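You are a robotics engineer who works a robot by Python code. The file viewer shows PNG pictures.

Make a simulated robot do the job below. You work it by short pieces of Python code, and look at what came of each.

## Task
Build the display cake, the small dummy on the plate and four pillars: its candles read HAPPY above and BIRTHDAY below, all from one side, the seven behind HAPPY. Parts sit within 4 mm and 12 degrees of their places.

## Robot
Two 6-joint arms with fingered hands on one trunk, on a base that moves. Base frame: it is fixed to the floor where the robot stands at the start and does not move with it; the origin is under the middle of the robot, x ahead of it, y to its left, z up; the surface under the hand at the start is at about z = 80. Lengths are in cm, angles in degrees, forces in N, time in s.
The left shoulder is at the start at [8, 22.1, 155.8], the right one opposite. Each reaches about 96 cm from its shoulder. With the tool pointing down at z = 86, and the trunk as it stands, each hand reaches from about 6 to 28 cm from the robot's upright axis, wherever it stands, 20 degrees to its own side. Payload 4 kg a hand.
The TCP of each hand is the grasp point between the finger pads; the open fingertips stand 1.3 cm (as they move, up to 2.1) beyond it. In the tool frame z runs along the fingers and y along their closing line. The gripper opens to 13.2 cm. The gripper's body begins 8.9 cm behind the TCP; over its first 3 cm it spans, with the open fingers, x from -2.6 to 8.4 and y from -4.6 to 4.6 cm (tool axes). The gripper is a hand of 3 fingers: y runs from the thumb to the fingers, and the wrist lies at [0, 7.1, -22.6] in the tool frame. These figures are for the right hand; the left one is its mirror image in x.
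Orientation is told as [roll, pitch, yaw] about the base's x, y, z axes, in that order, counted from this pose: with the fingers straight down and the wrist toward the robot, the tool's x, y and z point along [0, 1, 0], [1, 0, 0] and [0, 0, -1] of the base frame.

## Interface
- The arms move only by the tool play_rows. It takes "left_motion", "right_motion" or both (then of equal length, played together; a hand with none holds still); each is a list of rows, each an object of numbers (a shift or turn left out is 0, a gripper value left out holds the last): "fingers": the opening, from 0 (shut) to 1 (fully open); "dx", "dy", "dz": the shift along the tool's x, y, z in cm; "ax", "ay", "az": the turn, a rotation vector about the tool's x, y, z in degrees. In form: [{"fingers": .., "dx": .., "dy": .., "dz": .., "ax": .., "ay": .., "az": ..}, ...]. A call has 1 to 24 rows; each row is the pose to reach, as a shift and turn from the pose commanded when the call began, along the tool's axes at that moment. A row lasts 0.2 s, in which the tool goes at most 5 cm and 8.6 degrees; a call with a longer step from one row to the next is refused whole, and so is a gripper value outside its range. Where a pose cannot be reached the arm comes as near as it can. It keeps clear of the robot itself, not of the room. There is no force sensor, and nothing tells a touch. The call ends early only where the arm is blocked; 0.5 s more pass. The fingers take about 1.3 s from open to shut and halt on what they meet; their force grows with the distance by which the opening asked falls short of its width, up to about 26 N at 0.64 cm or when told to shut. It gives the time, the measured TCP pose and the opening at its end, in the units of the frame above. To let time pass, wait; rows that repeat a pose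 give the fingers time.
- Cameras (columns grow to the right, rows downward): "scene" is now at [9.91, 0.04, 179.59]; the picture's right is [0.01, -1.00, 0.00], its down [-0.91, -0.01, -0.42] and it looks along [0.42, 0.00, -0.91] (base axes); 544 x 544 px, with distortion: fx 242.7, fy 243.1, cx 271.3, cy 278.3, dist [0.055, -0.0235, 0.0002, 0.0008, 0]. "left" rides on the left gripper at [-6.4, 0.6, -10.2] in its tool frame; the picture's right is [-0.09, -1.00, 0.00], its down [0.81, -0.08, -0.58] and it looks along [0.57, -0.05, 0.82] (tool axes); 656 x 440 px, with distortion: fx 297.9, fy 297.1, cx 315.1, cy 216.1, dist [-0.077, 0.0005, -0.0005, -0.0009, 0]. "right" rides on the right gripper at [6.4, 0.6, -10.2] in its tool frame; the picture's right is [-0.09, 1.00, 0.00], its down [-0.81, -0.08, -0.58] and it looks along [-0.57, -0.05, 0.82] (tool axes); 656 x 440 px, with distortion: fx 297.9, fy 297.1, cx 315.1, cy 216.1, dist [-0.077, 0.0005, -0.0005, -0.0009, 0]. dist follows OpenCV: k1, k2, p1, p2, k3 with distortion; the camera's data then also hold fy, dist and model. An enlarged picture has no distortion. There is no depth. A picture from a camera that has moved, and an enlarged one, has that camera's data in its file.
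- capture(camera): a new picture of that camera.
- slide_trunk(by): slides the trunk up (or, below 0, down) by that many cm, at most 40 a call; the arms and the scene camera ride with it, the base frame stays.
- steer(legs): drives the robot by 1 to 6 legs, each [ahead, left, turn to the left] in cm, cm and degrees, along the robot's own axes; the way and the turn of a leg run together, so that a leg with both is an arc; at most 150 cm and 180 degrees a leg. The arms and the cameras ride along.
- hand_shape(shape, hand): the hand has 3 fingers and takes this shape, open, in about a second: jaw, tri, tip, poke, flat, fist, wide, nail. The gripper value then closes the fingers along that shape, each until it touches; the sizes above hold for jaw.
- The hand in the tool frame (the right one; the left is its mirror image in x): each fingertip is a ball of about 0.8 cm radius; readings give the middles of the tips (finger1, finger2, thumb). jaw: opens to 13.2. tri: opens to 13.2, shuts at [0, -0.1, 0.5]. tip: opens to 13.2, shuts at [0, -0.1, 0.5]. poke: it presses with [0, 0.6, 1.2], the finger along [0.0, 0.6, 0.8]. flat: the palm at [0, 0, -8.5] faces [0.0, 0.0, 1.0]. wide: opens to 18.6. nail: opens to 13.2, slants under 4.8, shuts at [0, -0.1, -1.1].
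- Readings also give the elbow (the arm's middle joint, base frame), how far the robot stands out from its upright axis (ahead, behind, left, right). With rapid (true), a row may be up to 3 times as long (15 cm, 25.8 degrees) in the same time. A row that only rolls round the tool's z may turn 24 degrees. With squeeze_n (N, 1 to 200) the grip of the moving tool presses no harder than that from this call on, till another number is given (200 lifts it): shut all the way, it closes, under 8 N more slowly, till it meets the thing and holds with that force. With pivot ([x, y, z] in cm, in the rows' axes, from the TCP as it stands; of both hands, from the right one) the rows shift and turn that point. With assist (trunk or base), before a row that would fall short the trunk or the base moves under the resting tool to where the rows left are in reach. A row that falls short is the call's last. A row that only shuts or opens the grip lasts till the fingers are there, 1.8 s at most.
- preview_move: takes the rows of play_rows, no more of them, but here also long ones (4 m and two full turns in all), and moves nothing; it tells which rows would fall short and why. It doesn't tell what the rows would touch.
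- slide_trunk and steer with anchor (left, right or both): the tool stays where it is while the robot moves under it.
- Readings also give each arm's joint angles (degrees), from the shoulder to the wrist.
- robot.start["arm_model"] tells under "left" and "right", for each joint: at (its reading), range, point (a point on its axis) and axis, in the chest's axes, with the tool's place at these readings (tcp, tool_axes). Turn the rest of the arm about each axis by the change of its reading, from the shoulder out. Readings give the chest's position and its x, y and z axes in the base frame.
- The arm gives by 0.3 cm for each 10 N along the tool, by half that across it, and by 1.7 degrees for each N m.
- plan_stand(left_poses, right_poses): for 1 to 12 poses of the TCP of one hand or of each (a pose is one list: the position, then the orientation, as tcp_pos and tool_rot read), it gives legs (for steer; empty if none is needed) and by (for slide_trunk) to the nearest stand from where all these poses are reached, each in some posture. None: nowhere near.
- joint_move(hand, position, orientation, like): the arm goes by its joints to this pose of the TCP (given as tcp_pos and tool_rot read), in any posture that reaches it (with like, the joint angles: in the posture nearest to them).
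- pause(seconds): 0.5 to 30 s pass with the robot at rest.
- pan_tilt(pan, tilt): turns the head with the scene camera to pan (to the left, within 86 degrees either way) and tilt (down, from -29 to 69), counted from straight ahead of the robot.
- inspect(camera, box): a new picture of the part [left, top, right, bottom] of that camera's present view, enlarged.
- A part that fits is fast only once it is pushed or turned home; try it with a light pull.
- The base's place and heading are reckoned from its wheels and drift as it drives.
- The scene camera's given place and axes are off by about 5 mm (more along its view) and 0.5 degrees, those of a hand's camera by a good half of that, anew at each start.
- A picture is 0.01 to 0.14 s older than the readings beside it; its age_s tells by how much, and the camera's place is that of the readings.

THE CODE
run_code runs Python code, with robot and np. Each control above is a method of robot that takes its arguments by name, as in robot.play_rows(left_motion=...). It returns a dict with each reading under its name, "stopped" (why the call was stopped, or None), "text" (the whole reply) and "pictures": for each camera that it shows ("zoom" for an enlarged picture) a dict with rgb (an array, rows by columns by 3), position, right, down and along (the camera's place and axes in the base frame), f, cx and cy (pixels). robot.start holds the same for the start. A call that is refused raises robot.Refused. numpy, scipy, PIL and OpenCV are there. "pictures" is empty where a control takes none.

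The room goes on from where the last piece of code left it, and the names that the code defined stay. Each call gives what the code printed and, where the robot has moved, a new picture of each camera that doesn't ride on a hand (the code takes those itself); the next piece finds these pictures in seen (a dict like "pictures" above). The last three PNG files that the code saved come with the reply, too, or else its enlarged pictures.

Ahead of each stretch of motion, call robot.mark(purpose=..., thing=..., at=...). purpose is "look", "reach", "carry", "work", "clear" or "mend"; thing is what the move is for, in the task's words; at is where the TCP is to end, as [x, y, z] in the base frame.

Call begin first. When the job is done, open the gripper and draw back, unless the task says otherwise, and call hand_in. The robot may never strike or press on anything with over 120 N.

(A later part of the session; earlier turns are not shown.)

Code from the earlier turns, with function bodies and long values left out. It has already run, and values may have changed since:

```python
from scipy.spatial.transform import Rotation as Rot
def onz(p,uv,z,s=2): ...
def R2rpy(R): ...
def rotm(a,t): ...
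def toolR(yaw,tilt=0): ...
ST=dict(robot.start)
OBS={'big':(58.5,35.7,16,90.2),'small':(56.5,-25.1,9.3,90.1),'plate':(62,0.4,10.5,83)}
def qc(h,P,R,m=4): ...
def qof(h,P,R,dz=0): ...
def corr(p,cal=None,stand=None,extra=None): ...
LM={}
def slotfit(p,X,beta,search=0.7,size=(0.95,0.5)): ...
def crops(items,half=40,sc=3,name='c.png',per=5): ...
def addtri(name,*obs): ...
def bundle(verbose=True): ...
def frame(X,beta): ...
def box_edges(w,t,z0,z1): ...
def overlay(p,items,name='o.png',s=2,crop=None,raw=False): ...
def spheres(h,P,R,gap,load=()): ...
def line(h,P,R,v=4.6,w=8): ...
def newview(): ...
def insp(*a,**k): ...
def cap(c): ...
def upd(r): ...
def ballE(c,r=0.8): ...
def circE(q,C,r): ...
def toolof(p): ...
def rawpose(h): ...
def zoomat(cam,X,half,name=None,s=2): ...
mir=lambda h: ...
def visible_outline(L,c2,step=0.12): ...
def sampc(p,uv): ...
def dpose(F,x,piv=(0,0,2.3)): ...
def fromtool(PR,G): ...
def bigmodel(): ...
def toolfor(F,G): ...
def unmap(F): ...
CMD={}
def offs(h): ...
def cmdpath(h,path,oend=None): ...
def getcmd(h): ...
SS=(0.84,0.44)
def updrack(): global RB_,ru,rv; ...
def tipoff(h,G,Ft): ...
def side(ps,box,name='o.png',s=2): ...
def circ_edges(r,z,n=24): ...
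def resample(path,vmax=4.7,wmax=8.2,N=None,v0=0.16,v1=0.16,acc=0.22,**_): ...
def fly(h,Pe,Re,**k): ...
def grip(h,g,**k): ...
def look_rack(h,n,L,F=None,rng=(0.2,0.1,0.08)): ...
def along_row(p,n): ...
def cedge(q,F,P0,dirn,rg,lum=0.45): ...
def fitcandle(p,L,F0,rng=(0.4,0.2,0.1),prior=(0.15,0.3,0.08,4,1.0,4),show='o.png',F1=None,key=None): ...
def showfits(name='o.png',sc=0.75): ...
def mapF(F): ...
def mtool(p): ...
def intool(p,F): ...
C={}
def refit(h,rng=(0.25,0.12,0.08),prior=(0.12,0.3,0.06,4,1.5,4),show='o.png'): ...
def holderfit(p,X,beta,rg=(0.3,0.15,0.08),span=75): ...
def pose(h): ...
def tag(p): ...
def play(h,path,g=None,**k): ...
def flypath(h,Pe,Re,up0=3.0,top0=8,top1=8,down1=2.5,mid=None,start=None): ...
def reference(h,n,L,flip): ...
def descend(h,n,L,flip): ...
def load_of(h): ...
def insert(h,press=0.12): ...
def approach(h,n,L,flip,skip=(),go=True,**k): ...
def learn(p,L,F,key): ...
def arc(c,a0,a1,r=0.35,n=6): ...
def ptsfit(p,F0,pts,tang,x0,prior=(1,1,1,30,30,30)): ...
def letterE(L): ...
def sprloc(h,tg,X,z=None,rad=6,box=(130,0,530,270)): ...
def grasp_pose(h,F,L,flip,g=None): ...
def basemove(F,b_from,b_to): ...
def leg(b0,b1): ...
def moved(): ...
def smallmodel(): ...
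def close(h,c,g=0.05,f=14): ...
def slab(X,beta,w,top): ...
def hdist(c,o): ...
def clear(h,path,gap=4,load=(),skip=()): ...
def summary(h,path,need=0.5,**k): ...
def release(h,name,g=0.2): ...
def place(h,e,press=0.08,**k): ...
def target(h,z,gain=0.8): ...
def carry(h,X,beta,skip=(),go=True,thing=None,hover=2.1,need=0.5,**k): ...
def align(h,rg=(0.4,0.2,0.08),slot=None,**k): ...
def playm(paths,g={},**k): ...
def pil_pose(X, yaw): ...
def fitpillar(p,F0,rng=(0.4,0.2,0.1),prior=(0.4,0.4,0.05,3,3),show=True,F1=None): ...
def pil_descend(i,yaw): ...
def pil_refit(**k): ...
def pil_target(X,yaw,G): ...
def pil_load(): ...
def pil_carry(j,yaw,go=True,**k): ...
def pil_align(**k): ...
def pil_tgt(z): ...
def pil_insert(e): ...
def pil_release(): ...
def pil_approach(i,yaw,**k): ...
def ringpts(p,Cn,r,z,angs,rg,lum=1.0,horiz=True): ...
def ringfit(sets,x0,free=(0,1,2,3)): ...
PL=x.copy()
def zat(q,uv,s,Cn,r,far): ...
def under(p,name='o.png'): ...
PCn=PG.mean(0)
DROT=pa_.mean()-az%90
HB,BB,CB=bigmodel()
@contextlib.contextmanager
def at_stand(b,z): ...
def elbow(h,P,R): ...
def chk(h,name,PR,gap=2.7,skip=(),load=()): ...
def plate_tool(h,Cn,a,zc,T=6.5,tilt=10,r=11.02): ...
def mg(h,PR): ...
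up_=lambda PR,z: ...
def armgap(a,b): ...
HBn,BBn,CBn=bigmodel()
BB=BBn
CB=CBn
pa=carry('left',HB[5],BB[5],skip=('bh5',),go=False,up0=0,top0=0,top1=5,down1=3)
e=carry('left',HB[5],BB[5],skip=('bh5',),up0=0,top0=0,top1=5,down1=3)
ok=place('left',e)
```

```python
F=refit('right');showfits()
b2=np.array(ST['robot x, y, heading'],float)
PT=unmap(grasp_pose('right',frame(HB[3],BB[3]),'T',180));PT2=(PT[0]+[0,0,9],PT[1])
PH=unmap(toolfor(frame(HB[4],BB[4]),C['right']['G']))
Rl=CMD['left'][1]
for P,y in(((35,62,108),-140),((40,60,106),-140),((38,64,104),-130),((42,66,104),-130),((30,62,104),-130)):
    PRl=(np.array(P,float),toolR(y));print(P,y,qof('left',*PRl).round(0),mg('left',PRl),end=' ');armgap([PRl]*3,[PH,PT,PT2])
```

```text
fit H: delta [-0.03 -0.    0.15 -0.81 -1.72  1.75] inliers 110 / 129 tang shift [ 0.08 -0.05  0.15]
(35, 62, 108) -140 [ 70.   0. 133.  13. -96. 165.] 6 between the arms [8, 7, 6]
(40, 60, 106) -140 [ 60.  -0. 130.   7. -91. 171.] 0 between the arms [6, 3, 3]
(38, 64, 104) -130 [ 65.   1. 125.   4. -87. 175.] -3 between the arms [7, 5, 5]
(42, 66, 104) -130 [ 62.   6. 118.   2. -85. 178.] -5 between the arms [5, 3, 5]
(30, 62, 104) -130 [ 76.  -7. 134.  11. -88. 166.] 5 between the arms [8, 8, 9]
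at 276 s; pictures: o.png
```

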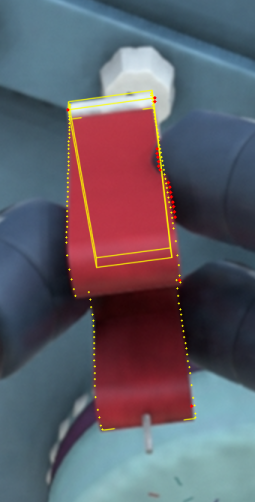

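```python
for P,y in(((35,62,106),-80),((30,62,104),-75),((33,64,104),-70),((28,60,104),-70),((26,58,104),-70)):
    PRl=(np.array(P,float),toolR(y));print(P,y,qof('left',*PRl).round(0),mg('left',PRl),elbow('left',*PRl),end=' ');armgap([PRl]*3,[PH,PT,PT2])
PW_=(np.array([31,62,104.]),toolR(-75))
pl=flypath('left',*PW_,up0=4,top0=9,top1=2,down1=0)
Pe,Re=unmap(toolfor(frame(HB[4]+[0,0,2.1],BB[4]),C['right']['G']))
pr=flypath('right',Pe,Re,up0=0,top0=5,top1=11,down1=3.5)
a=resample(pl,v0=0.1);b=resample(pr,v1=0.1);print(len(a),len(b))
OBS['bh5']=slab(HB[5],BB[5],1.38,4.9)
summary('left',a,gap=2.6,skip=('bh5',));summary('right',b,gap=1,load=load_of('right'),skip=('bh4',))
print(np.array([np.r_[P,R2rpy(R)] for P,R in a]).round(1));print(np.array([np.r_[P,R2rpy(R)] for P,R in b]).round(1))
```

```text
(35, 62, 106) -80 [  58.    1.  129.  -30. -101. -142.] 13 [10. 26.] between the arms [5, 2, 2]
(30, 62, 104) -75 [  64.   -5.  131.  -29.  -98. -142.] 17 [ 8. 23.] between the arms [7, 4, 4]
(33, 64, 104) -70 [  61.    1.  125.  -33. -100. -136.] 14 [10. 26.] between the arms [6, 3, 4]
(28, 60, 104) -70 [  64.   -8.  134.  -32.  -99. -138.] 15 [ 7. 21.] between the arms [8, 5, 3]
(26, 58, 104) -70 [  65.  -13.  138.  -31.  -99. -139.] 16 [ 6. 18.] between the arms [7, 5, 4]
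15 23
left 15 rows; clearance [1.1, 2.2, 4.1, 6.1, 7.3, 7.6, 8.4, 9.0, 10.5, 12.6, 15.1, 17.5, 19.4, 20.7, 21.3] min (1.1, 'peg1', 5) joint margin 11.0
right 23 rows; clearance [7.4, 6.6, 5.9, 6.7, 6.8, 4.8, 5.6, 8.6, 12.2, 14.8, 14.8, 14.5, 14.5, 13.1, 9.5, 5.7, 3.6, 2.4, 3.0, 2.0, 1.5, 1.3, 1.3] min (1.3, 'bh5', 0) joint margin 21.0
[[  46.2   31.6   96.6   -8.    -4.7 -158.1]
 [  46.2   31.6   98.6   -8.    -4.7 -158.1]
 [  46.4   32.1  101.5   -8.    -4.6 -156.9]
 [  46.5   34.8  103.7   -7.6   -4.1 -150.2]
 [  46.2   38.1  104.8   -6.9   -3.7 -142.2]
 [  45.5   41.3  105.4   -6.1   -3.3 -134.1]
 [  44.6   44.5  105.7   -5.3   -2.8 -126.1]
 [  43.3   47.6  105.9   -4.6   -2.4 -118.1]
 [  41.7   50.6  106.    -3.7   -2.  -110. ]
 [  39.7   53.5  105.9   -2.9   -1.5 -102. ]
 [  37.5   56.3  105.7   -2.1   -1.1  -94. ]
 [  35.2   58.7  105.4   -1.3   -0.7  -86.6]
 [  33.2   60.4  105.    -0.7   -0.3  -80.9]
 [  31.8   61.5  104.6   -0.2   -0.1  -77. ]
 [  31.    62.   104.    -0.     0.   -75. ]]
[[ 34.8 -35.6 102.   -0.1   0.  107.2]
 [ 36.8 -34.7 102.5  -0.2  -0.1 109.5]
 [ 39.5 -33.1 102.8  -0.3  -0.3 112.9]
 [ 42.9 -30.6 103.1  -0.4  -0.5 117.2]
 [ 46.3 -27.5 103.3  -0.6  -0.7 121.8]
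 [ 49.3 -23.9 103.4  -0.7  -0.9 126.2]
 [ 51.8 -20.1 103.6  -0.8  -1.1 130.5]
 [ 53.9 -16.  103.7  -0.9  -1.3 134.7]
 [ 55.6 -11.8 103.9  -1.   -1.5 138.7]
 [ 56.8  -7.3 104.   -1.1  -1.6 142.7]
 [ 57.6  -2.8 104.1  -1.2  -1.8 146.6]
 [ 57.9   1.8 104.3  -1.2  -1.9 150.4]
 [ 57.8   6.4 104.4  -1.3  -2.  154.1]
 [ 57.2  11.  104.4  -1.4  -2.1 157.8]
 [ 56.3  15.4 104.4  -1.4  -2.2 161.4]
 [ 54.9  19.8 104.4  -1.5  -2.3 164.9]
 [ 53.2  24.1 104.2  -1.5  -2.4 168.4]
 [ 51.1  28.2 103.8  -1.6  -2.5 171.9]
 [ 48.6  32.  103.   -1.6  -2.5 175.3]
 [ 46.4  34.8 101.6  -1.7  -2.7 178. ]
 [ 45.5  35.6  99.1  -1.8  -2.8 178.9]
 [ 45.5  35.6  97.2  -1.8  -2.8 178.9]
 [ 45.5  35.6  96.2  -1.8  -2.8 178.9]]
at 276 s; pictures: none, as the robot has not moved
```

```python
for P,y in(((26,66,102),-65),((22,66,102),-60),((28,68,102),-62)):
    PRl=(np.array(P,float),toolR(y));print(P,y,qof('left',*PRl).round(0),mg('left',PRl),elbow('left',*PRl),end=' ');armgap([PRl]*3,[PH,PT,PT2])
PW_=(np.array([26,66,103.]),toolR(-68))
pl=flypath('left',*PW_,up0=4,top0=9,top1=2,down1=0);pr=flypath('right',Pe,Re,up0=0,top0=6,top1=14,down1=3.5)
b=resample(pr,v1=0.1);a=resample(pl,v0=0.1);print(len(a),len(b));a=resample(pl,v0=0.1,N=20);a=a+[a[-1]]*(len(b)-len(a))
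summary('left',a,gap=2.6,skip=('bh5',));summary('right',b,gap=1,load=load_of('right'),skip=('bh4',));armgap(a,b)
```

```text
(26, 66, 102) -65 [  73.   -3.  125.  -30.  -95. -139.] 20 [ 8. 24.] between the arms [8, 8, 9]
(22, 66, 102) -60 [  78.   -4.  127.  -29.  -95. -139.] 20 [ 8. 23.] between the arms [8, 9, 10]
(28, 68, 102) -62 [  71.    2.  120.  -32.  -96. -135.] 18 [ 9. 27.] between the arms [8, 7, 9]
16 23
left 23 rows; clearance [1.0, 1.6, 3.0, 4.3, 6.0, 6.8, 7.0, 7.5, 8.0, 8.9, 10.4, 12.2, 14.5, 16.8, 19.2, 21.6, 23.6, 25.2, 26.4, 26.5, 26.5, 26.5, 26.5] min (1.0, 'peg1', 5) joint margin 11.0
right 23 rows; clearance [7.6, 7.0, 6.5, 7.4, 7.5, 5.9, 6.7, 9.5, 13.2, 16.1, 15.7, 15.4, 15.5, 13.8, 10.0, 6.6, 4.9, 2.8, 3.7, 2.4, 1.5, 1.3, 1.3] min (1.3, 'bh5', 0) joint margin 19.0
between the arms [30, 30, 31, 31, 31, 31, 30, 30, 29, 28, 26, 25, 24, 22, 21, 19, 17, 15, 13, 11, 9, 9, 9]
at 276 s; pictures: none, as the robot has not moved
```

```python
release('left','bh5',g=0.19)
c=C['right'];c['T']=(HB[4].copy(),BB[4]);c.pop('slot',None)
robot.mark(purpose='carry',thing='candle H',at=(Pe-[0,0,2.1]).round(1).tolist())
playm({'left':a,'right':b})
e=align('right');print(sprloc('right','big',HB[4],z=89.9));showfits()
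```

```text
left gap 2.61 [[-1.22, 2.02, 0.57], [1.2, 2.05, 0.56], [0.0, -2.06, 0.32]]
left at [ 26.21  65.96 102.88] [ -0.    0.1 -68.1] gap 2.64 read-cmd [ 0.23 -0.05 -0.13  0.08  0.04 -0.15] t 283.1 chest z 147.4
right at [45.5  35.66 96.14] [ -1.9  -2.7 178.9] gap 0.87 read-cmd [ 0.04  0.04 -0.16  0.22 -0.17 -0.12] t 283.1 chest z 147.4
fit H: delta [-0.11 -0.    0.04 -0.35 -2.12  0.79] inliers 108 / 128 tang shift [ 0.02 -0.02  0.04]
holder [-0.1   0.17  0.  ] 26 34 | tang off [0.08 0.16] plate over holder 1.9 turn [ 0.54 -0.28 -1.04]
sprinkles 2 / 8 [-0.11  0.04] [0. 0.]
[-0.11  0.04  0.  ]
at 283 s; pictures: scene, o.png
```

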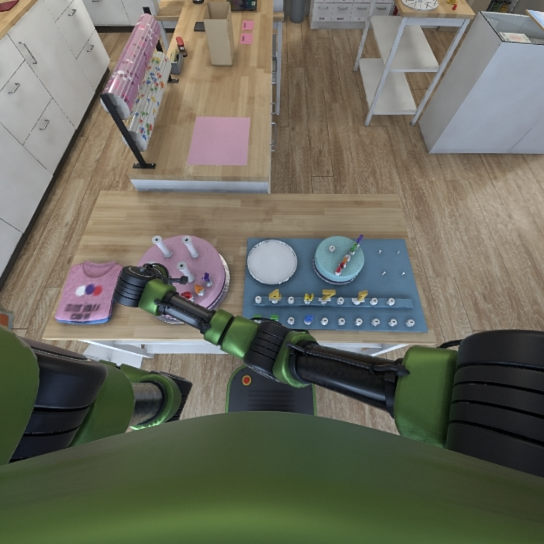

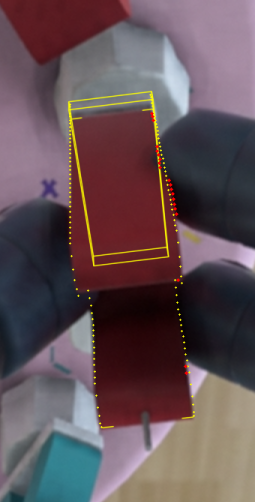

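```python
p=insp('right',[130,0,530,270],'c.png')
```

```text
at 283 s; pictures: c.png
```

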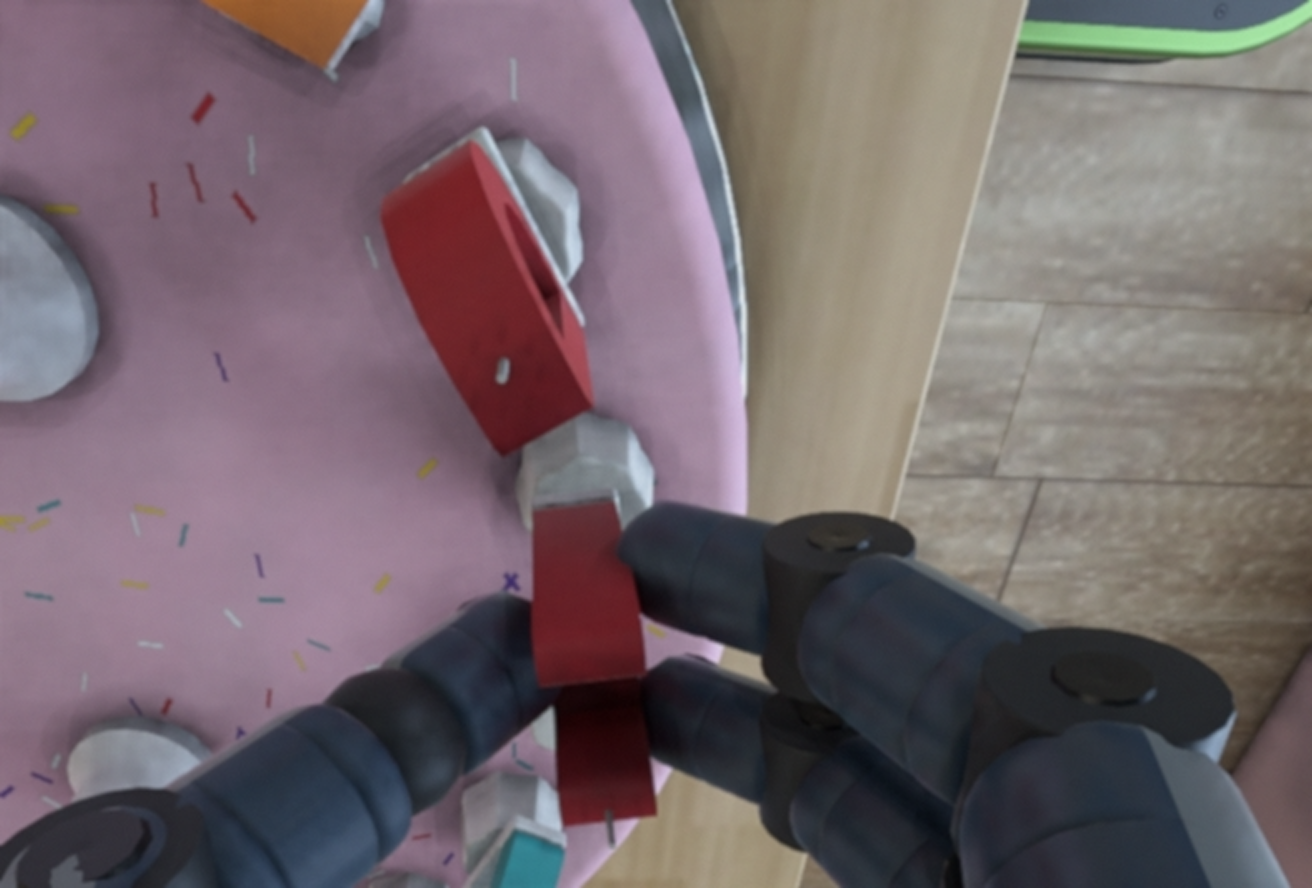

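```python
for z in(89.87,89.95): print(sprloc('right','big',HB[4]+[3,0,0],z=z,rad=9))
p=C['right']['p'];print(holderfit(p,HB[4],BB[4]))
q=corr(p);print(q['position'])
```

```text
sprinkles 18 / 37 [-0.08  0.05] [0.01 0.02]
[-0.08  0.05  0.  ]
sprinkles 18 / 36 [-0.12  0.02] [0. 0.]
[-0.12  0.02  0.  ]
(array([-0.1 ,  0.16,  0.  ]), 26, 34)
[ 45.2   29.34 105.98]
at 283 s; pictures: 648_zoom.png, 649_zoom.png
```

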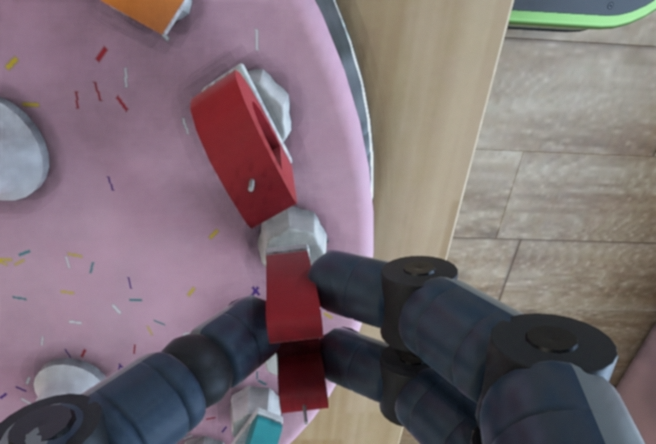

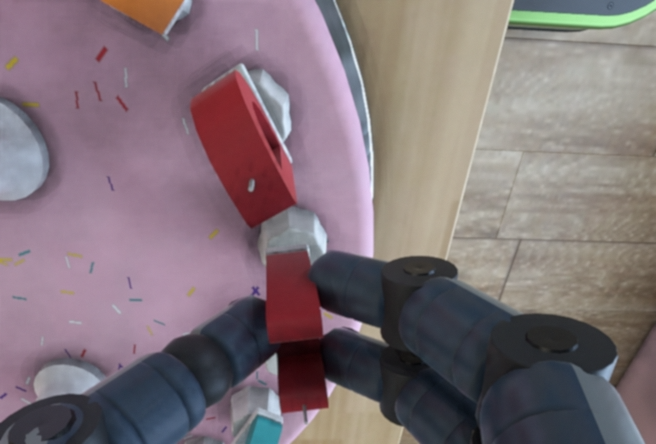

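```python
_align0=align
def align(h,rg=(0.4,0.2,0.08),slot=None,**k):
    c=C[h]
    if not c.get('spr'): return _align0(h,rg,slot,**k)
    F=refit(h,**k);X,b=c['T'];tg,Xc,z,rad=c['spr'];d=sprloc(h,tg,Xc,z=z,rad=rad)
    try: print('holder',*holderfit(c['p'],X,b,rg=rg),end=' ')
    except Exception: pass
    u=(X-corr(c['p'])['position']);d=d+0.05*u*[1,1,0]/abs(u[2])
    Ft=frame(X+d,b);c['Ft']=Ft
    e=Ft[1].T@(F[0]+F[1]@[0,0,-1.3]-Ft[0]);print('| tang off',e[:2],'plate over holder',round(F[0][2]-X[2],2),'turn',Rot.from_matrix(Ft[1].T@F[1]).as_rotvec(degrees=True));return e
C['right']['spr']=('big',HB[4]+[3,0,0],89.95,9)
e=align('right')
ok=place('right',e);print(ok);showfits()
```

```text
fit H: delta [-0.12 -0.    0.03 -0.35 -2.24  0.76] inliers 111 / 128 tang shift [ 0.02 -0.02  0.03]
sprinkles 18 / 36 [-0.12  0.02] [0. 0.]
holder [-0.1   0.17  0.  ] 26 34 | tang off [-0.05  0.18] plate over holder 1.89 turn [ 0.54 -0.39 -1.06]
right at [45.35 35.62 96.03] [ -2.1  -3.2 179.8] gap 0.87 read-cmd [-0.04  0.09 -0.22 -0.14 -0.15 -0.28] t 283.8 chest z 147.4
fit H: delta [-0.11 -0.    0.04 -0.4  -2.08  0.81] inliers 104 / 128 tang shift [ 0.02 -0.03  0.04]
sprinkles 18 / 37 [-0.15  0.06] [0.01 0.01]
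holder [-0.17  0.25  0.  ] 22 34 | tang off [0.02 0.02] plate over holder 1.79 turn [-0.06 -0.03 -0.05]
right at [45.34 35.64 95.01] [  -2.2   -3.3 -179.9] gap 0.87 read-cmd [-0.01  0.11 -0.04 -0.    0.07  0.17] t 285.1 chest z 147.4
fit H: delta [-0.08 -0.    0.08 -0.21 -3.    1.02] inliers 108 / 126 tang shift [ 0.1  -0.01  0.08]
sprinkles 16 / 31 [-0.18  0.01] [0.01 0.02]
holder [-0.2   0.25  0.  ] 14 34 | tang off [0.02 0.05] plate over holder 0.81 turn [ 0.07 -0.85  0.45]
shift in hand [0.07 0.01 0.04] 1.0
right at [45.31 35.58 94.17] [  -2.1   -3.2 -180. ] gap 0.87 read-cmd [-0.07 -0.01  0.03 -0.1  -0.04 -0.01] t 286.1 chest z 147.4
fit H: delta [-0.08 -0.01  0.09 -0.56 -2.77  0.96] inliers 99 / 126 tang shift [ 0.09 -0.04  0.09]
sprinkles 18 / 32 [-0.19 -0.04] [0.02 0.02]
holder [-0.2   0.14  0.  ] 10 34 | tang off [0.03 0.01] plate over holder -0.02 turn [-0.22 -0.67  0.31]
True
at 286 s; pictures: scene, o.png
```

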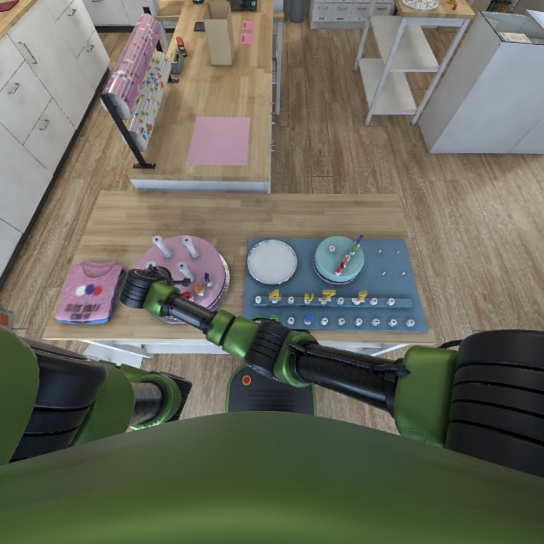

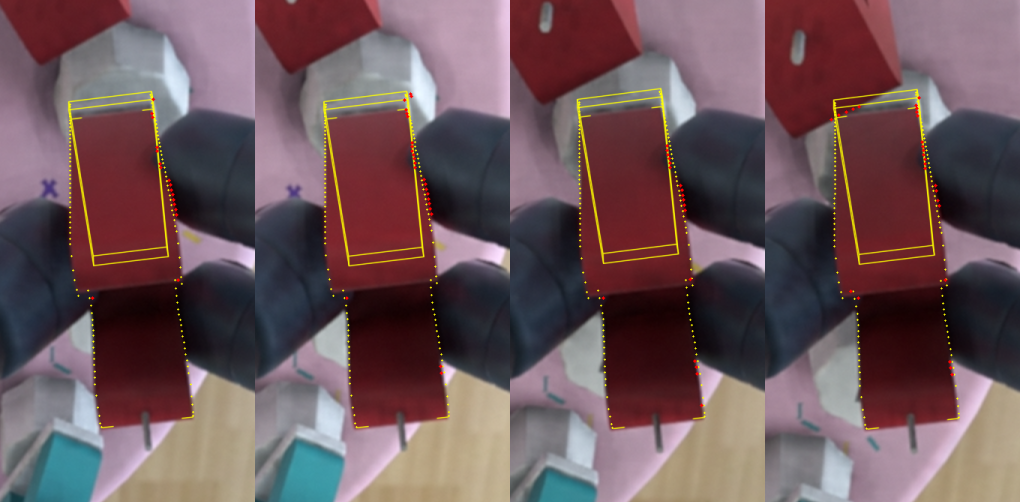

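```python
OBS['bh4']=slab(HB[4],BB[4],1.38,4.9)
pa=approach('right','T','T',180,skip=('bh4','T'),go=False,up0=4,top0=7,top1=9)
print(np.array([np.r_[P,R2rpy(R)] for P,R in pa]).round(1))
```

```text
right 12 rows; clearance [1.8, 1.9, 3.0, 3.2, 3.3, 5.3, 8.8, 9.9, 6.7, 5.3, 4.3, 3.7] min (1.8, 'bh5', 0) joint margin 23.0
[[  45.3   35.6   95.3   -2.2   -3.3 -179.9]
 [  45.3   35.6   97.4   -2.2   -3.3 -179.9]
 [  45.4   34.6  100.1   -2.    -3.2  179.6]
 [  45.2   30.8  101.    -1.7   -3.1  178.2]
 [  44.5   26.5  100.8   -1.3   -3.1  176.7]
 [  43.4   22.2  100.3   -0.9   -3.1  175.2]
 [  42.    18.    99.5   -0.6   -3.1  173.8]
 [  40.4   14.    98.5   -0.3   -3.1  172.4]
 [  38.8   10.8   96.9   -0.    -3.2  171.2]
 [  37.9    9.3   94.5    0.    -3.2  170.8]
 [  37.8    9.2   92.4    0.    -3.3  170.8]
 [  37.8    9.2   91.2    0.    -3.3  170.8]]
at 286 s; pictures: none, as the robot has not moved
```

```python
release('right','bh4',g=0.2)
c=approach('right','T','T',180,skip=('bh4','T'),up0=4.5,top0=7,top1=9)
showfits()
```

```text
right gap 2.55 [[1.16, 2.07, 0.51], [-1.22, 2.12, 0.5], [0.01, -2.23, 0.45]]
right 12 rows; clearance [1.8, 1.9, 3.3, 3.6, 3.6, 5.3, 8.7, 10.0, 6.8, 5.3, 4.3, 3.7] min (1.8, 'bh5', 0) joint margin 23.0
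right at [37.71  9.24 91.28] [  0.   -3.3 170.8] gap 2.57 read-cmd [-0.11 -0.01  0.11 -0.08  0.04  0.03] t 290.2 chest z 147.28
holder from above [-0.08  0.04  0.  ] 34 34
right at [37.76  9.32 86.98] [  0.   -3.3 170.8] gap 2.57 read-cmd [ 0.01  0.07 -0.06 -0.08  0.02 -0.01] t 291.8 chest z 147.28
holder [-0.08  0.08  0.  ] 34 34
fit T: delta [-0.    0.01 -0.    0.29 -0.   -0.43] inliers 73 / 86 tang shift [-0.    0.02 -0.  ]
  end [-1.3  4.3] outward 0.0  end [0.35 0.3 ] outward -0.14
fit T: delta [-0.   -0.   -0.    0.   -0.01 -0.  ] inliers 84 / 99 tang shift [-0.  0. -0.]
grip point in tool [0.01 0.15 0.42] (aim [0, 0.08, 0.45] )
at 292 s; pictures: scene, o.png
```

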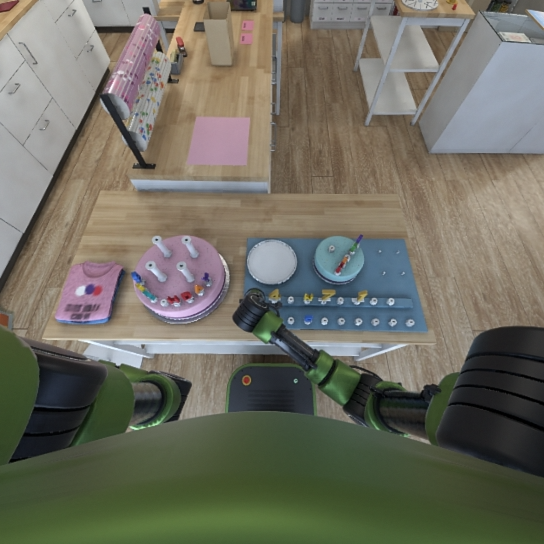

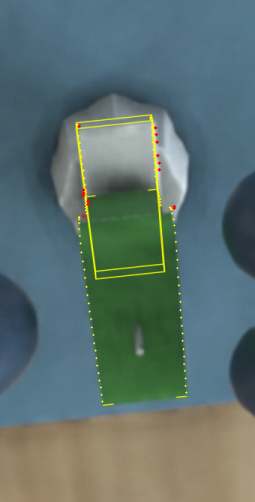

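```python
ok=close('right',c,g=0.05,f=12);print(ok)
pz=zoomat('scene',np.r_[CB-[5,0],92],46,'a.png');showfits()
pa=carry('right',HB[3],BB[3],skip=('bh3',),go=False,up0=5,top0=14,top1=12,down1=5)
print(np.array([np.r_[P,R2rpy(R)] for P,R in pa]).round(1));armgap([CMD['left']]*len(pa),pa)
```

```text
right gap 1.15 [[1.19, 1.27, 0.38], [-1.19, 1.2, 0.58], [0.0, -1.24, 0.39]]
fit T: delta [-0.09  0.01 -0.01  0.1  -0.99 -1.2 ] inliers 76 / 100 tang shift [-0.03  0.02 -0.01]
True
right 15 rows; clearance [1.1, 2.9, 3.7, 6.5, 8.8, 9.8, 6.3, 4.0, 3.5, 4.6, 4.6, 2.9, 1.5, 1.5, 1.4] min (1.1, 'table', 11) joint margin 16.0
[[ 37.8   9.3  87.9   0.   -3.3 170.8]
 [ 37.8   9.3  89.8   0.   -3.3 170.8]
 [ 37.9   9.4  92.7   0.1  -3.2 170.8]
 [ 38.9  10.6  96.1   0.2  -3.  170.4]
 [ 40.5  13.5  99.1   0.2  -3.2 169.6]
 [ 42.2  17.1 101.1  -0.   -3.5 168.7]
 [ 43.7  21.1 102.8  -0.2  -3.7 167.7]
 [ 44.9  25.1 104.4  -0.4  -3.9 166.6]
 [ 45.9  29.3 105.8  -0.5  -4.  165.5]
 [ 46.4  33.7 106.9  -0.6  -3.9 164.3]
 [ 46.6  38.1 106.8  -0.8  -3.6 163.2]
 [ 46.2  39.8 103.6  -0.9  -3.6 162.7]
 [ 46.2  39.8 100.8  -1.   -3.7 162.7]
 [ 46.2  39.8  98.9  -1.   -3.7 162.7]
 [ 46.2  39.8  98.   -1.   -3.7 162.7]]
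between the arms [15, 15, 15, 16, 16, 16, 15, 14, 13, 12, 11, 9, 8, 8, 8]
at 293 s; pictures: scene, a.png, o.png
```

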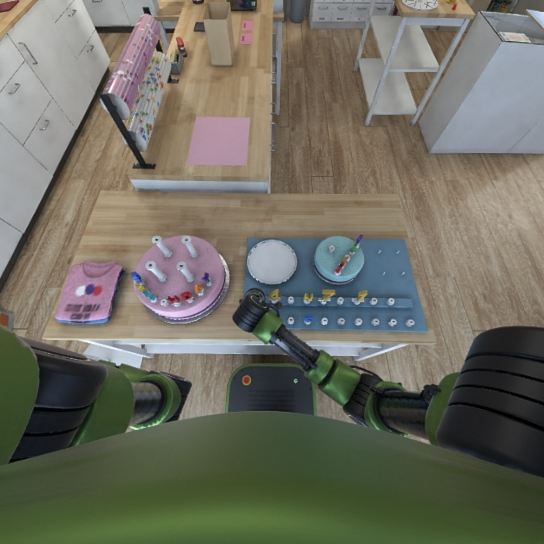

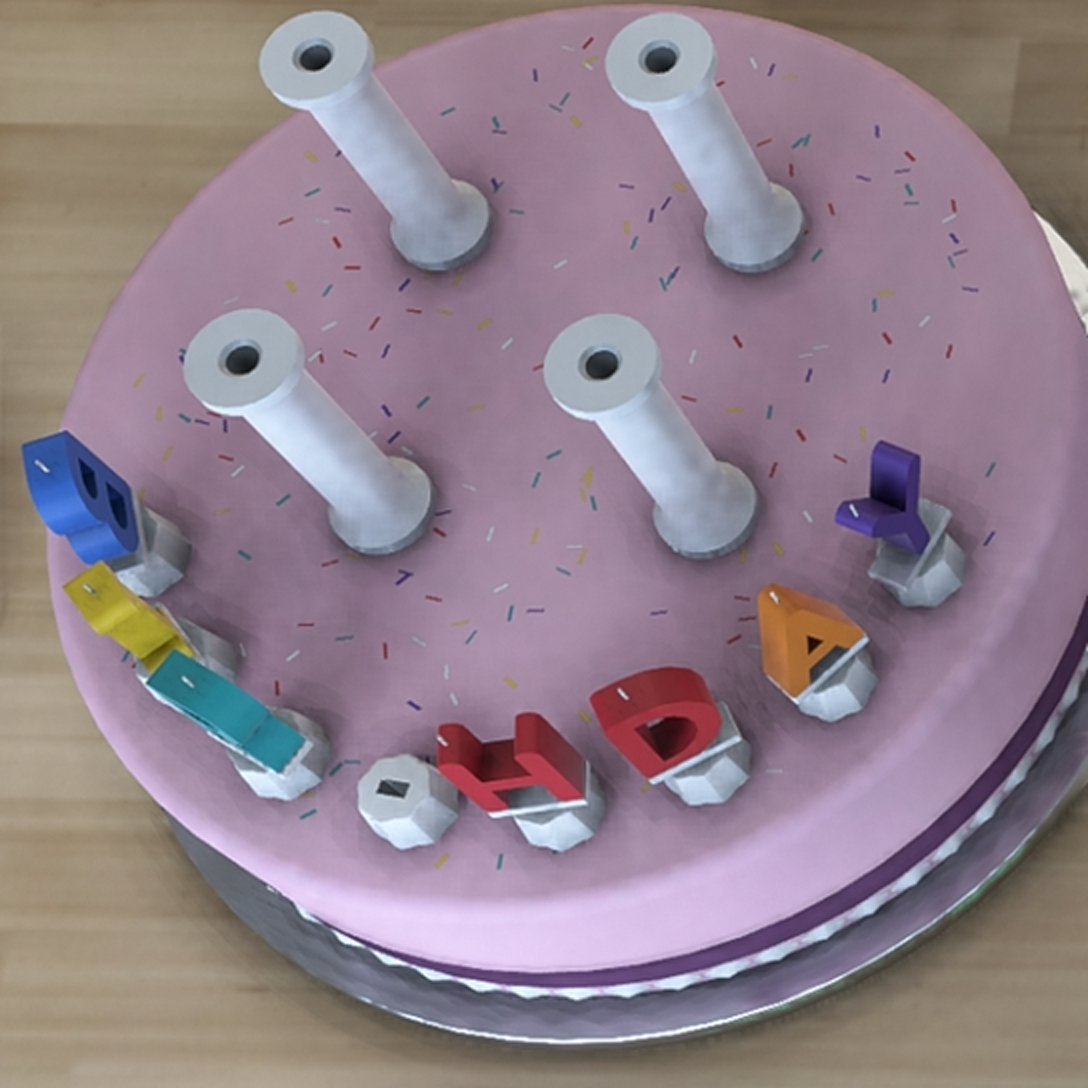

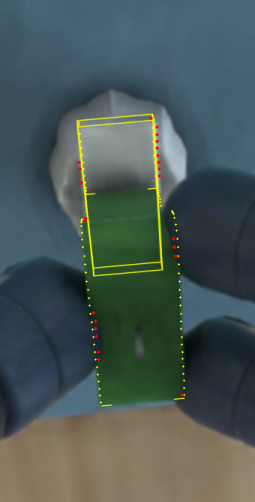

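```python
C['right']['spr']=('big',HB[3]+[3.5,-1,0],89.95,9)
e=carry('right',HB[3],BB[3],skip=('bh3',),up0=5,top0=14,top1=12,down1=5);showfits()
```

```text
right 15 rows; clearance [1.1, 2.9, 3.7, 6.5, 8.8, 9.8, 6.3, 4.0, 3.5, 4.6, 4.6, 2.9, 1.5, 1.5, 1.4] min (1.1, 'table', 11) joint margin 16.0
right at [46.16 39.71 98.02] [ -0.8  -3.7 162.8] gap 1.15 read-cmd [-0.   -0.14  0.07 -0.2   0.11  0.21] t 296.7 chest z 147.38
fit T: delta [-0.14  0.06 -0.05  0.85 -0.64 -1.02] inliers 79 / 94 tang shift [-0.1   0.11 -0.05]
sprinkles 22 / 34 [-0.11  0.14] [0.02 0.02]
holder [-0.05 -0.03  0.  ] 17 34 | tang off [0.12 0.26] plate over holder 2.09 turn [0.73 0.24 0.29]
at 297 s; pictures: scene, o.png
```

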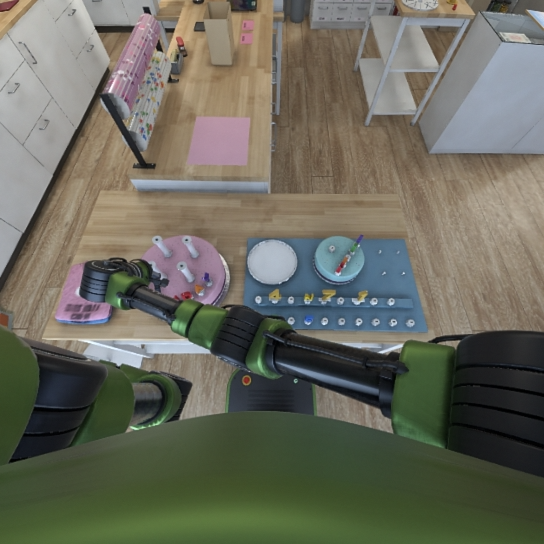

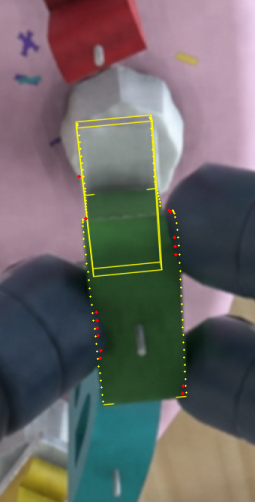

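```python
ok=place('right',e);print(ok);showfits()
```

```text
right at [46.08 39.9  97.86] [ -0.8  -4.4 162.4] gap 1.15 read-cmd [ 0.02 -0.08  0.06  0.07 -0.03 -0.07] t 297.5 chest z 147.38
fit T: delta [-0.15  0.05 -0.07  0.75 -0.74 -1.15] inliers 78 / 95 tang shift [-0.1   0.1  -0.07]
sprinkles 19 / 32 [-0.14  0.13] [0.01 0.01]
holder [-0.05  0.04  0.  ] 17 34 | tang off [-0.04  0.07] plate over holder 1.92 turn [-0.08  0.06 -0.28]
right at [46.03 39.97 96.76] [ -0.7  -4.3 162.8] gap 1.15 read-cmd [ 0.05  0.06  0.02 -0.    0.02  0.18] t 298.7 chest z 147.38
fit T: delta [-0.12  0.08 -0.08  1.2  -1.98 -0.95] inliers 83 / 98 tang shift [-0.    0.15 -0.08]
sprinkles 19 / 29 [-0.13  0.02] [0.01 0.01]
holder [-0.11 -0.01  0.  ] 27 34 | tang off [-0.09  0.02] plate over holder 0.8 turn [ 0.45 -1.28  0.35]
shift in hand [ 0.07  0.04 -0.01] 1.3
right at [46.04 39.98 95.85] [ -0.7  -4.4 162.8] gap 1.16 read-cmd [ 0.07  0.06 -0.02  0.03  0.06  0.18] t 299.6 chest z 147.38
fit T: delta [-0.11  0.09 -0.06  0.5  -2.01 -0.56] inliers 82 / 97 tang shift [ 0.01  0.12 -0.06]
sprinkles 18 / 32 [-0.2   0.01] [0.03 0.02]
holder [-0.13  0.04  0.  ] 29 34 | tang off [-0.11  0.05] plate over holder -0.08 turn [-0.27 -1.3   0.74]
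True
at 300 s; pictures: scene, o.png
```

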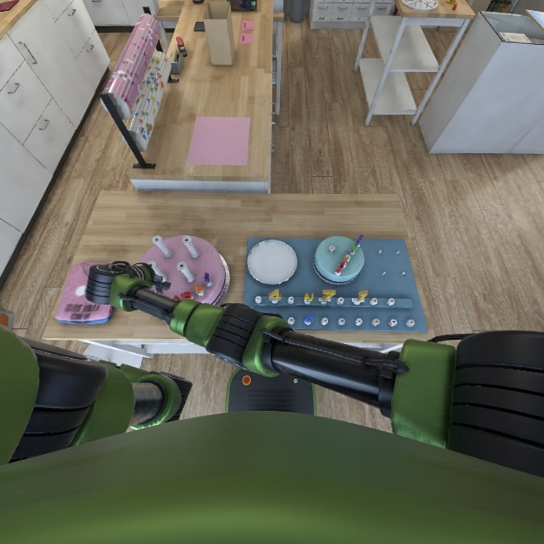

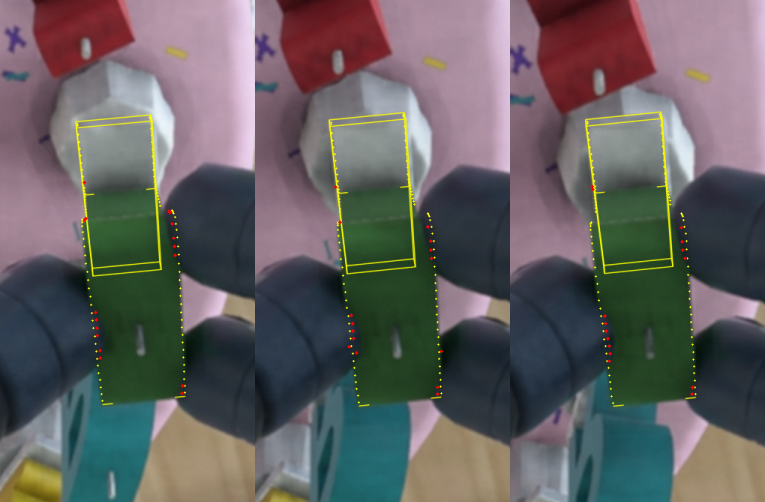

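```python
print([ (n,LM[n]) for n in LM if n.startswith('peg') or n.startswith('pin')]);print(PL,PCn,DROT)
HO=[]
for uv in((314,56),(659,59),(241,358),(601,363)):
    X=onz(corr(pz),uv,99.93);s=ringpts(pz,X,1.75,99.93,np.arange(0,360,10),0.35);x,k,m=ringfit(s,[X[0],X[1],1.75,99.93],(0,1,2));print(X,x,k,m);HO.append(x[:2])
HO=np.array(HO);c_=HO.mean(0);print(c_,np.linalg.norm(HO-c_,axis=1),np.degrees(np.arctan2(*(HO-c_).T[::-1]))%90)
pp=zoomat('scene',np.r_[PL[:2],82.8],36,'b.png')
```

```text
[('peg0', array([64.38, 29.6 , 93.  ])), ('peg1', array([54.57, 31.29, 92.87])), ('peg2', array([56.17, 41.14, 92.86])), ('peg3', array([65.99, 39.47, 92.94]))]
[61.1   0.38 10.22 82.81] [60.29 35.37] -19.721155890904754
[65.94 39.5  99.93] [65.98 39.53  1.57 99.93] 18 27
[64.34 29.6  99.93] [64.42 29.61  1.56 99.93] 19 29
[56.19 41.08 99.93] [56.22 41.11  1.55 99.93] 25 36
[54.55 31.24 99.93] [54.57 31.28  1.55 99.93] 28 35
[60.3  35.38] [7.03 7.1  7.03 7.04] [36.11 35.53 35.45 35.59]
at 300 s; pictures: b.png
```

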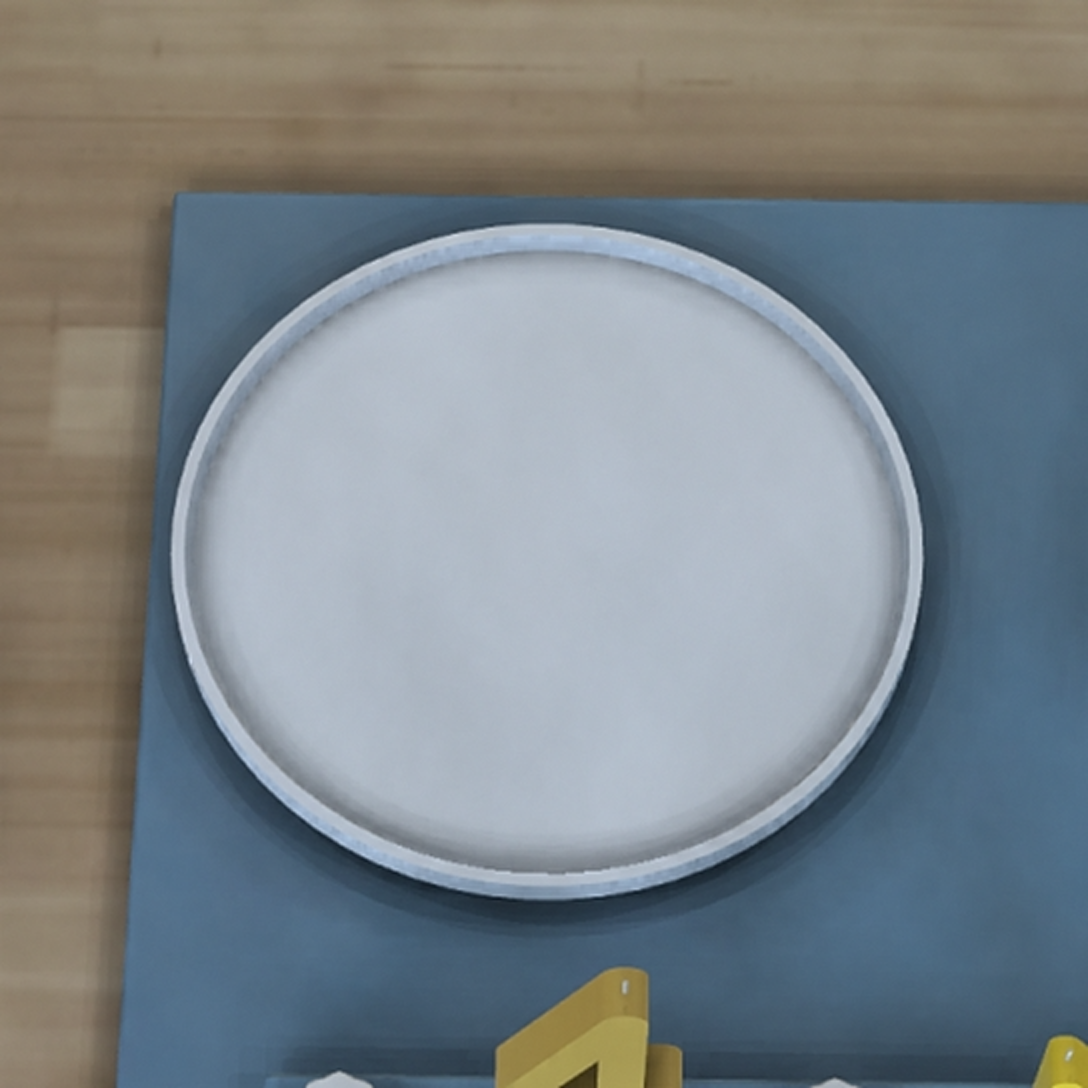

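```python
s=ringpts(pp,PL,10.22,82.85,np.arange(-95,96,5),0.2);print(ringfit(s,[*PL[:2],10.22,82.85],(0,1,2)))
s2=ringpts(pp,PL,9.82,82.85,np.arange(0,360,5),0.18);print(ringfit(s2,[*PL[:2],9.82,82.85],(0,1,2)))
OBS['bh3']=slab(HB[3],BB[3],1.38,4.9);OBS.pop('T',None)
print(OBS['plate'],OBS['small'],OBS['big'],OBS['peg0'],OBS['sh0'])
a0=-102
def pt(h,Cn,a,zc,r=11.02,**k): return unmap(plate_tool(h,Cn,a,zc,r=r,**k))
PRp={h:pt(h,PL,a0,86.5,r=11.7) for h in('left','right')}
for h in PRp: print(h,PRp[h][0],R2rpy(PRp[h][1]),qof(h,*PRp[h]).round(0),qof(h,*CMD[h]).round(0))
pr=flypath('right',*PRp['right'],up0=5,top0=12,top1=14,down1=4);b=resample(pr,v0=0.1)
print(np.array([np.r_[P,R2rpy(R),qof('right',P,R)] for P,R in b]).round(0))
summary('right',b,gap=4.9,skip=('bh3',))
```

```text
(array([61.13,  0.34, 10.22, 82.85]), 39, 39)
(array([61.14,  0.34,  9.84, 82.85]), 57, 57)
(np.float64(61.1048097336374), np.float64(0.38396408966901535), 10.25, 82.85) (56.7, -25.4, 9.2, 87.95) (np.float64(58.31998690133479), np.float64(35.75362733851536), 16, 89.9) (np.float64(64.3958907853794), np.float64(29.59409415000962), 1.55, 99.9) (np.float64(49.75749678088621), np.float64(-22.767329600378268), ('slab', 1.38, 0.65, np.float64(45.62372364585712)), np.float64(94.46950711116217))
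left [62.78  8.82 87.56] [   0.    -10.   -101.86] [-18.  25.  65. -29. -98. -77.] [  73.   -3.  127.  -28.  -95. -142.]
right [59.27 -7.93 87.56] [   0.     10.   -101.86] [  3.  19.  71. -49. -85. -93.] [ 68.  46.  41.  34. -80. 100.]
[[  46.   40.   97.   -1.   -4.  163.   68.   46.   44.   34.  -81.  101.]
 [  46.   40.   99.   -1.   -4.  163.   68.   46.   48.   34.  -84.  103.]
 [  46.   40.  102.   -1.   -4.  162.   67.   46.   52.   34.  -88.  105.]
 [  47.   40.  104.   -4.   -6.  157.   66.   46.   56.   32.  -91.  102.]
 [  48.   40.  104.   -8.   -9.  151.   64.   46.   58.   29.  -92.   96.]
 [  50.   40.  105.  -11.  -12.  145.   62.   45.   59.   27.  -93.   91.]
 [  51.   40.  106.  -14.  -16.  139.   60.   45.   61.   25.  -94.   85.]
 [  53.   39.  106.  -17.  -19.  132.   59.   44.   63.   22.  -95.   79.]
 [  54.   39.  106.  -19.  -23.  126.   57.   43.   64.   20.  -96.   73.]
 [  56.   38.  107.  -20.  -27.  120.   55.   43.   65.   17.  -96.   67.]
 [  57.   37.  107.  -21.  -31.  113.   53.   42.   66.   15.  -97.   60.]
 [  59.   36.  108.  -21.  -35.  106.   51.   41.   68.   13.  -97.   54.]
 [  60.   35.  108.  -20.  -39.   98.   49.   41.   69.   10.  -97.   48.]
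 [  62.   33.  108.  -18.  -42.   90.   47.   40.   70.    8.  -98.   42.]
 [  63.   32.  108.  -16.  -45.   81.   46.   39.   71.    5.  -98.   35.]
 [  65.   30.  108.  -12.  -48.   71.   44.   38.   72.    3.  -98.   29.]
 [  66.   28.  108.   -8.  -50.   61.   42.   38.   73.    0.  -99.   23.]
 [  67.   26.  108.   -2.  -51.   49.   40.   37.   74.   -2.  -99.   16.]
 [  68.   24.  108.    3.  -52.   38.   38.   36.   75.   -5.  -99.   10.]
 [  69.   22.  108.    9.  -52.   26.   36.   35.   76.   -7.  -99.    4.]
 [  70.   20.  108.   15.  -50.   14.   34.   35.   76.  -10.  -99.   -3.]
 [  71.   18.  107.   20.  -48.    4.   32.   34.   77.  -12.  -99.   -9.]
 [  71.   15.  107.   23.  -45.   -6.   30.   33.   78.  -14.  -99.  -16.]
 [  71.   13.  106.   26.  -42.  -15.   28.   32.   79.  -17.  -99.  -22.]
 [  71.   11.  106.   28.  -38.  -24.   27.   31.   80.  -19.  -99.  -28.]
 [  71.    9.  105.   29.  -34.  -31.   25.   30.   80.  -22.  -99.  -35.]
 [  71.    6.  104.   30.  -30.  -38.   23.   29.   81.  -24.  -99.  -41.]
 [  70.    4.  103.   29.  -25.  -45.   21.   29.   81.  -27.  -99.  -47.]
 [  70.    2.  102.   28.  -21.  -51.   19.   28.   82.  -29.  -98.  -54.]
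 [  69.    1.  102.   27.  -16.  -57.   17.   27.   82.  -32.  -98.  -60.]
 [  68.   -1.  101.   25.  -12.  -63.   15.   26.   83.  -34.  -98.  -66.]
 [  67.   -3.  100.   22.   -8.  -69.   13.   25.   83.  -37.  -97.  -72.]
 [  66.   -4.   99.   19.   -4.  -75.   11.   24.   83.  -39.  -97.  -78.]
 [  64.   -5.   98.   15.    0.  -81.    9.   23.   83.  -42.  -96.  -84.]
 [  63.   -6.   97.   11.    4.  -87.    7.   22.   83.  -44.  -95.  -90.]
 [  62.   -7.   96.    7.    7.  -93.    5.   21.   82.  -46.  -94.  -95.]
 [  60.   -8.   94.    2.    9.  -99.    4.   19.   81.  -48.  -92.  -99.]
 [  59.   -8.   91.    0.   10. -102.    3.   18.   77.  -49.  -89.  -98.]
 [  59.   -8.   89.    0.   10. -102.    3.   18.   73.  -49.  -87.  -95.]
 [  59.   -8.   88.    0.   10. -102.    3.   19.   71.  -49.  -85.  -93.]]
right 40 rows; clearance [2.6, 3.0, 4.8, 4.7, 4.5, 4.3, 4.3, 4.5, 5.0, 5.4, 5.6, 6.0, 5.5, 5.0, 4.9, 4.9, 5.1, 5.7, 6.8, 8.2, 9.7, 11.3, 13.0, 14.7, 16.1, 16.7, 17.5, 17.9, 17.3, 16.7, 16.0, 15.4, 14.2, 12.2, 10.4, 8.6, 6.7, 4.1, 2.9, 2.8] min (2.6, 'bh4', 0) joint margin 16.0
at 300 s; pictures: none, as the robot has not moved
```

```python
PL[:2]=[61.13,0.35]
PRp={h:pt(h,PL,a0,86.5,r=11.7) for h in('left','right')}
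pr=flypath('right',*PRp['right'],up0=5,top0=12,top1=14,down1=4);b=resample(pr,v0=0.1)
qm=[qc('left',np.array([52,50,108.]),toolR(-100)@rotm([1,0,0],np.radians(-3))),qc('left',np.array([63,24,108.]),toolR(-110)@rotm([1,0,0],np.radians(-5)))]
print(np.round(qm))
pl=flypath('left',*PRp['left'],up0=0,top0=2,top1=16,down1=4,mid=qm);a=resample(pl);print(len(a))
a=resample(pl,N=len(a)+3);a=[CMD['left']]*(len(b)-len(a))+a
print(np.array([np.r_[P,R2rpy(R),qof('left',P,R)] for P,R in a[len(b)-27:]]).round(0))
summary('left',a,gap=4.9);armgap(a,b)
```

```text
[[  30.   11.  121.  -32. -108. -138.]
 [  -4.   23.  103.  -39. -111. -117.]]
24
[[  27.   66.  104.   -0.   -0.  -69.   72.   -2.  128.  -28.  -97. -142.]
 [  28.   66.  104.   -0.   -0.  -71.   69.   -1.  128.  -29.  -98. -142.]
 [  31.   65.  105.    0.   -0.  -73.   66.    0.  127.  -29.  -99. -142.]
 [  34.   64.  105.    0.   -1.  -77.   61.    2.  126.  -30. -101. -142.]
 [  38.   63.  106.    0.   -1.  -80.   56.    4.  125.  -30. -102. -141.]
 [  41.   61.  106.    0.   -2.  -84.   50.    5.  124.  -31. -103. -140.]
 [  44.   58.  106.    0.   -2.  -88.   45.    7.  123.  -31. -104. -138.]
 [  48.   56.  107.    0.   -2.  -91.   39.    9.  121.  -32. -105. -137.]
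 [  51.   53.  107.    1.   -3.  -95.   34.   10.  120.  -33. -106. -136.]
 [  53.   50.  107.    1.   -3.  -98.   29.   12.  118.  -33. -107. -134.]
 [  56.   47.  107.    1.   -3. -100.   24.   13.  116.  -34. -108. -132.]
 [  58.   44.  108.    1.   -3. -103.   19.   15.  114.  -35. -109. -130.]
 [  60.   40.  108.    2.   -3. -105.   15.   17.  112.  -35. -109. -127.]
 [  62.   36.  108.    2.   -3. -107.   10.   18.  110.  -36. -110. -125.]
 [  63.   33.  108.    3.   -4. -108.    6.   20.  107.  -36. -110. -122.]
 [  64.   29.  108.    4.   -4. -109.    1.   22.  105.  -37. -110. -118.]
 [  66.   25.  108.    5.   -4. -110.   -3.   23.  102.  -37. -111. -114.]
 [  66.   21.  108.    7.   -5. -110.   -7.   25.   99.  -37. -111. -110.]
 [  67.   17.  107.    8.   -6. -110.  -10.   26.   96.  -36. -111. -105.]
 [  67.   13.  106.    8.   -7. -110.  -14.   28.   92.  -35. -110.  -99.]
 [  67.   10.  103.    7.   -8. -108.  -16.   28.   87.  -34. -109.  -93.]
 [  66.    9.  100.    5.   -9. -106.  -17.   27.   82.  -32. -107.  -88.]
 [  65.    8.   96.    3.  -10. -104.  -18.   26.   77.  -31. -106.  -84.]
 [  63.    9.   93.    1.  -10. -103.  -18.   25.   73.  -30. -104.  -81.]
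 [  63.    9.   90.    0.  -10. -102.  -18.   25.   70.  -29. -102.  -79.]
 [  63.    9.   89.    0.  -10. -102.  -18.   25.   67.  -29.  -99.  -78.]
 [  63.    9.   88.    0.  -10. -102.  -18.   25.   65.  -29.  -98.  -77.]]
left 40 rows; clearance [25.3, 25.3, 25.3, 25.3, 25.3, 25.3, 25.3, 25.3, 25.3, 25.3, 25.3, 25.3, 25.3, 25.0, 24.6, 23.0, 20.7, 18.0, 15.3, 12.7, 10.6, 9.5, 7.4, 6.4, 6.5, 7.1, 6.7, 6.9, 6.6, 6.7, 8.0, 10.4, 12.8, 13.2, 12.0, 9.8, 7.8, 5.9, 4.1, 3.2] min (3.2, 'plate', 2) joint margin 4.0
between the arms [8, 8, 8, 11, 12, 13, 14, 15, 16, 17, 17, 18, 19, 20, 21, 22, 23, 24, 25, 25, 25, 25, 23, 22, 21, 20, 19, 17, 16, 14, 12, 10, 8, 6, 5, 6, 7, 7, 7, 7]
at 300 s; pictures: none, as the robot has not moved
```

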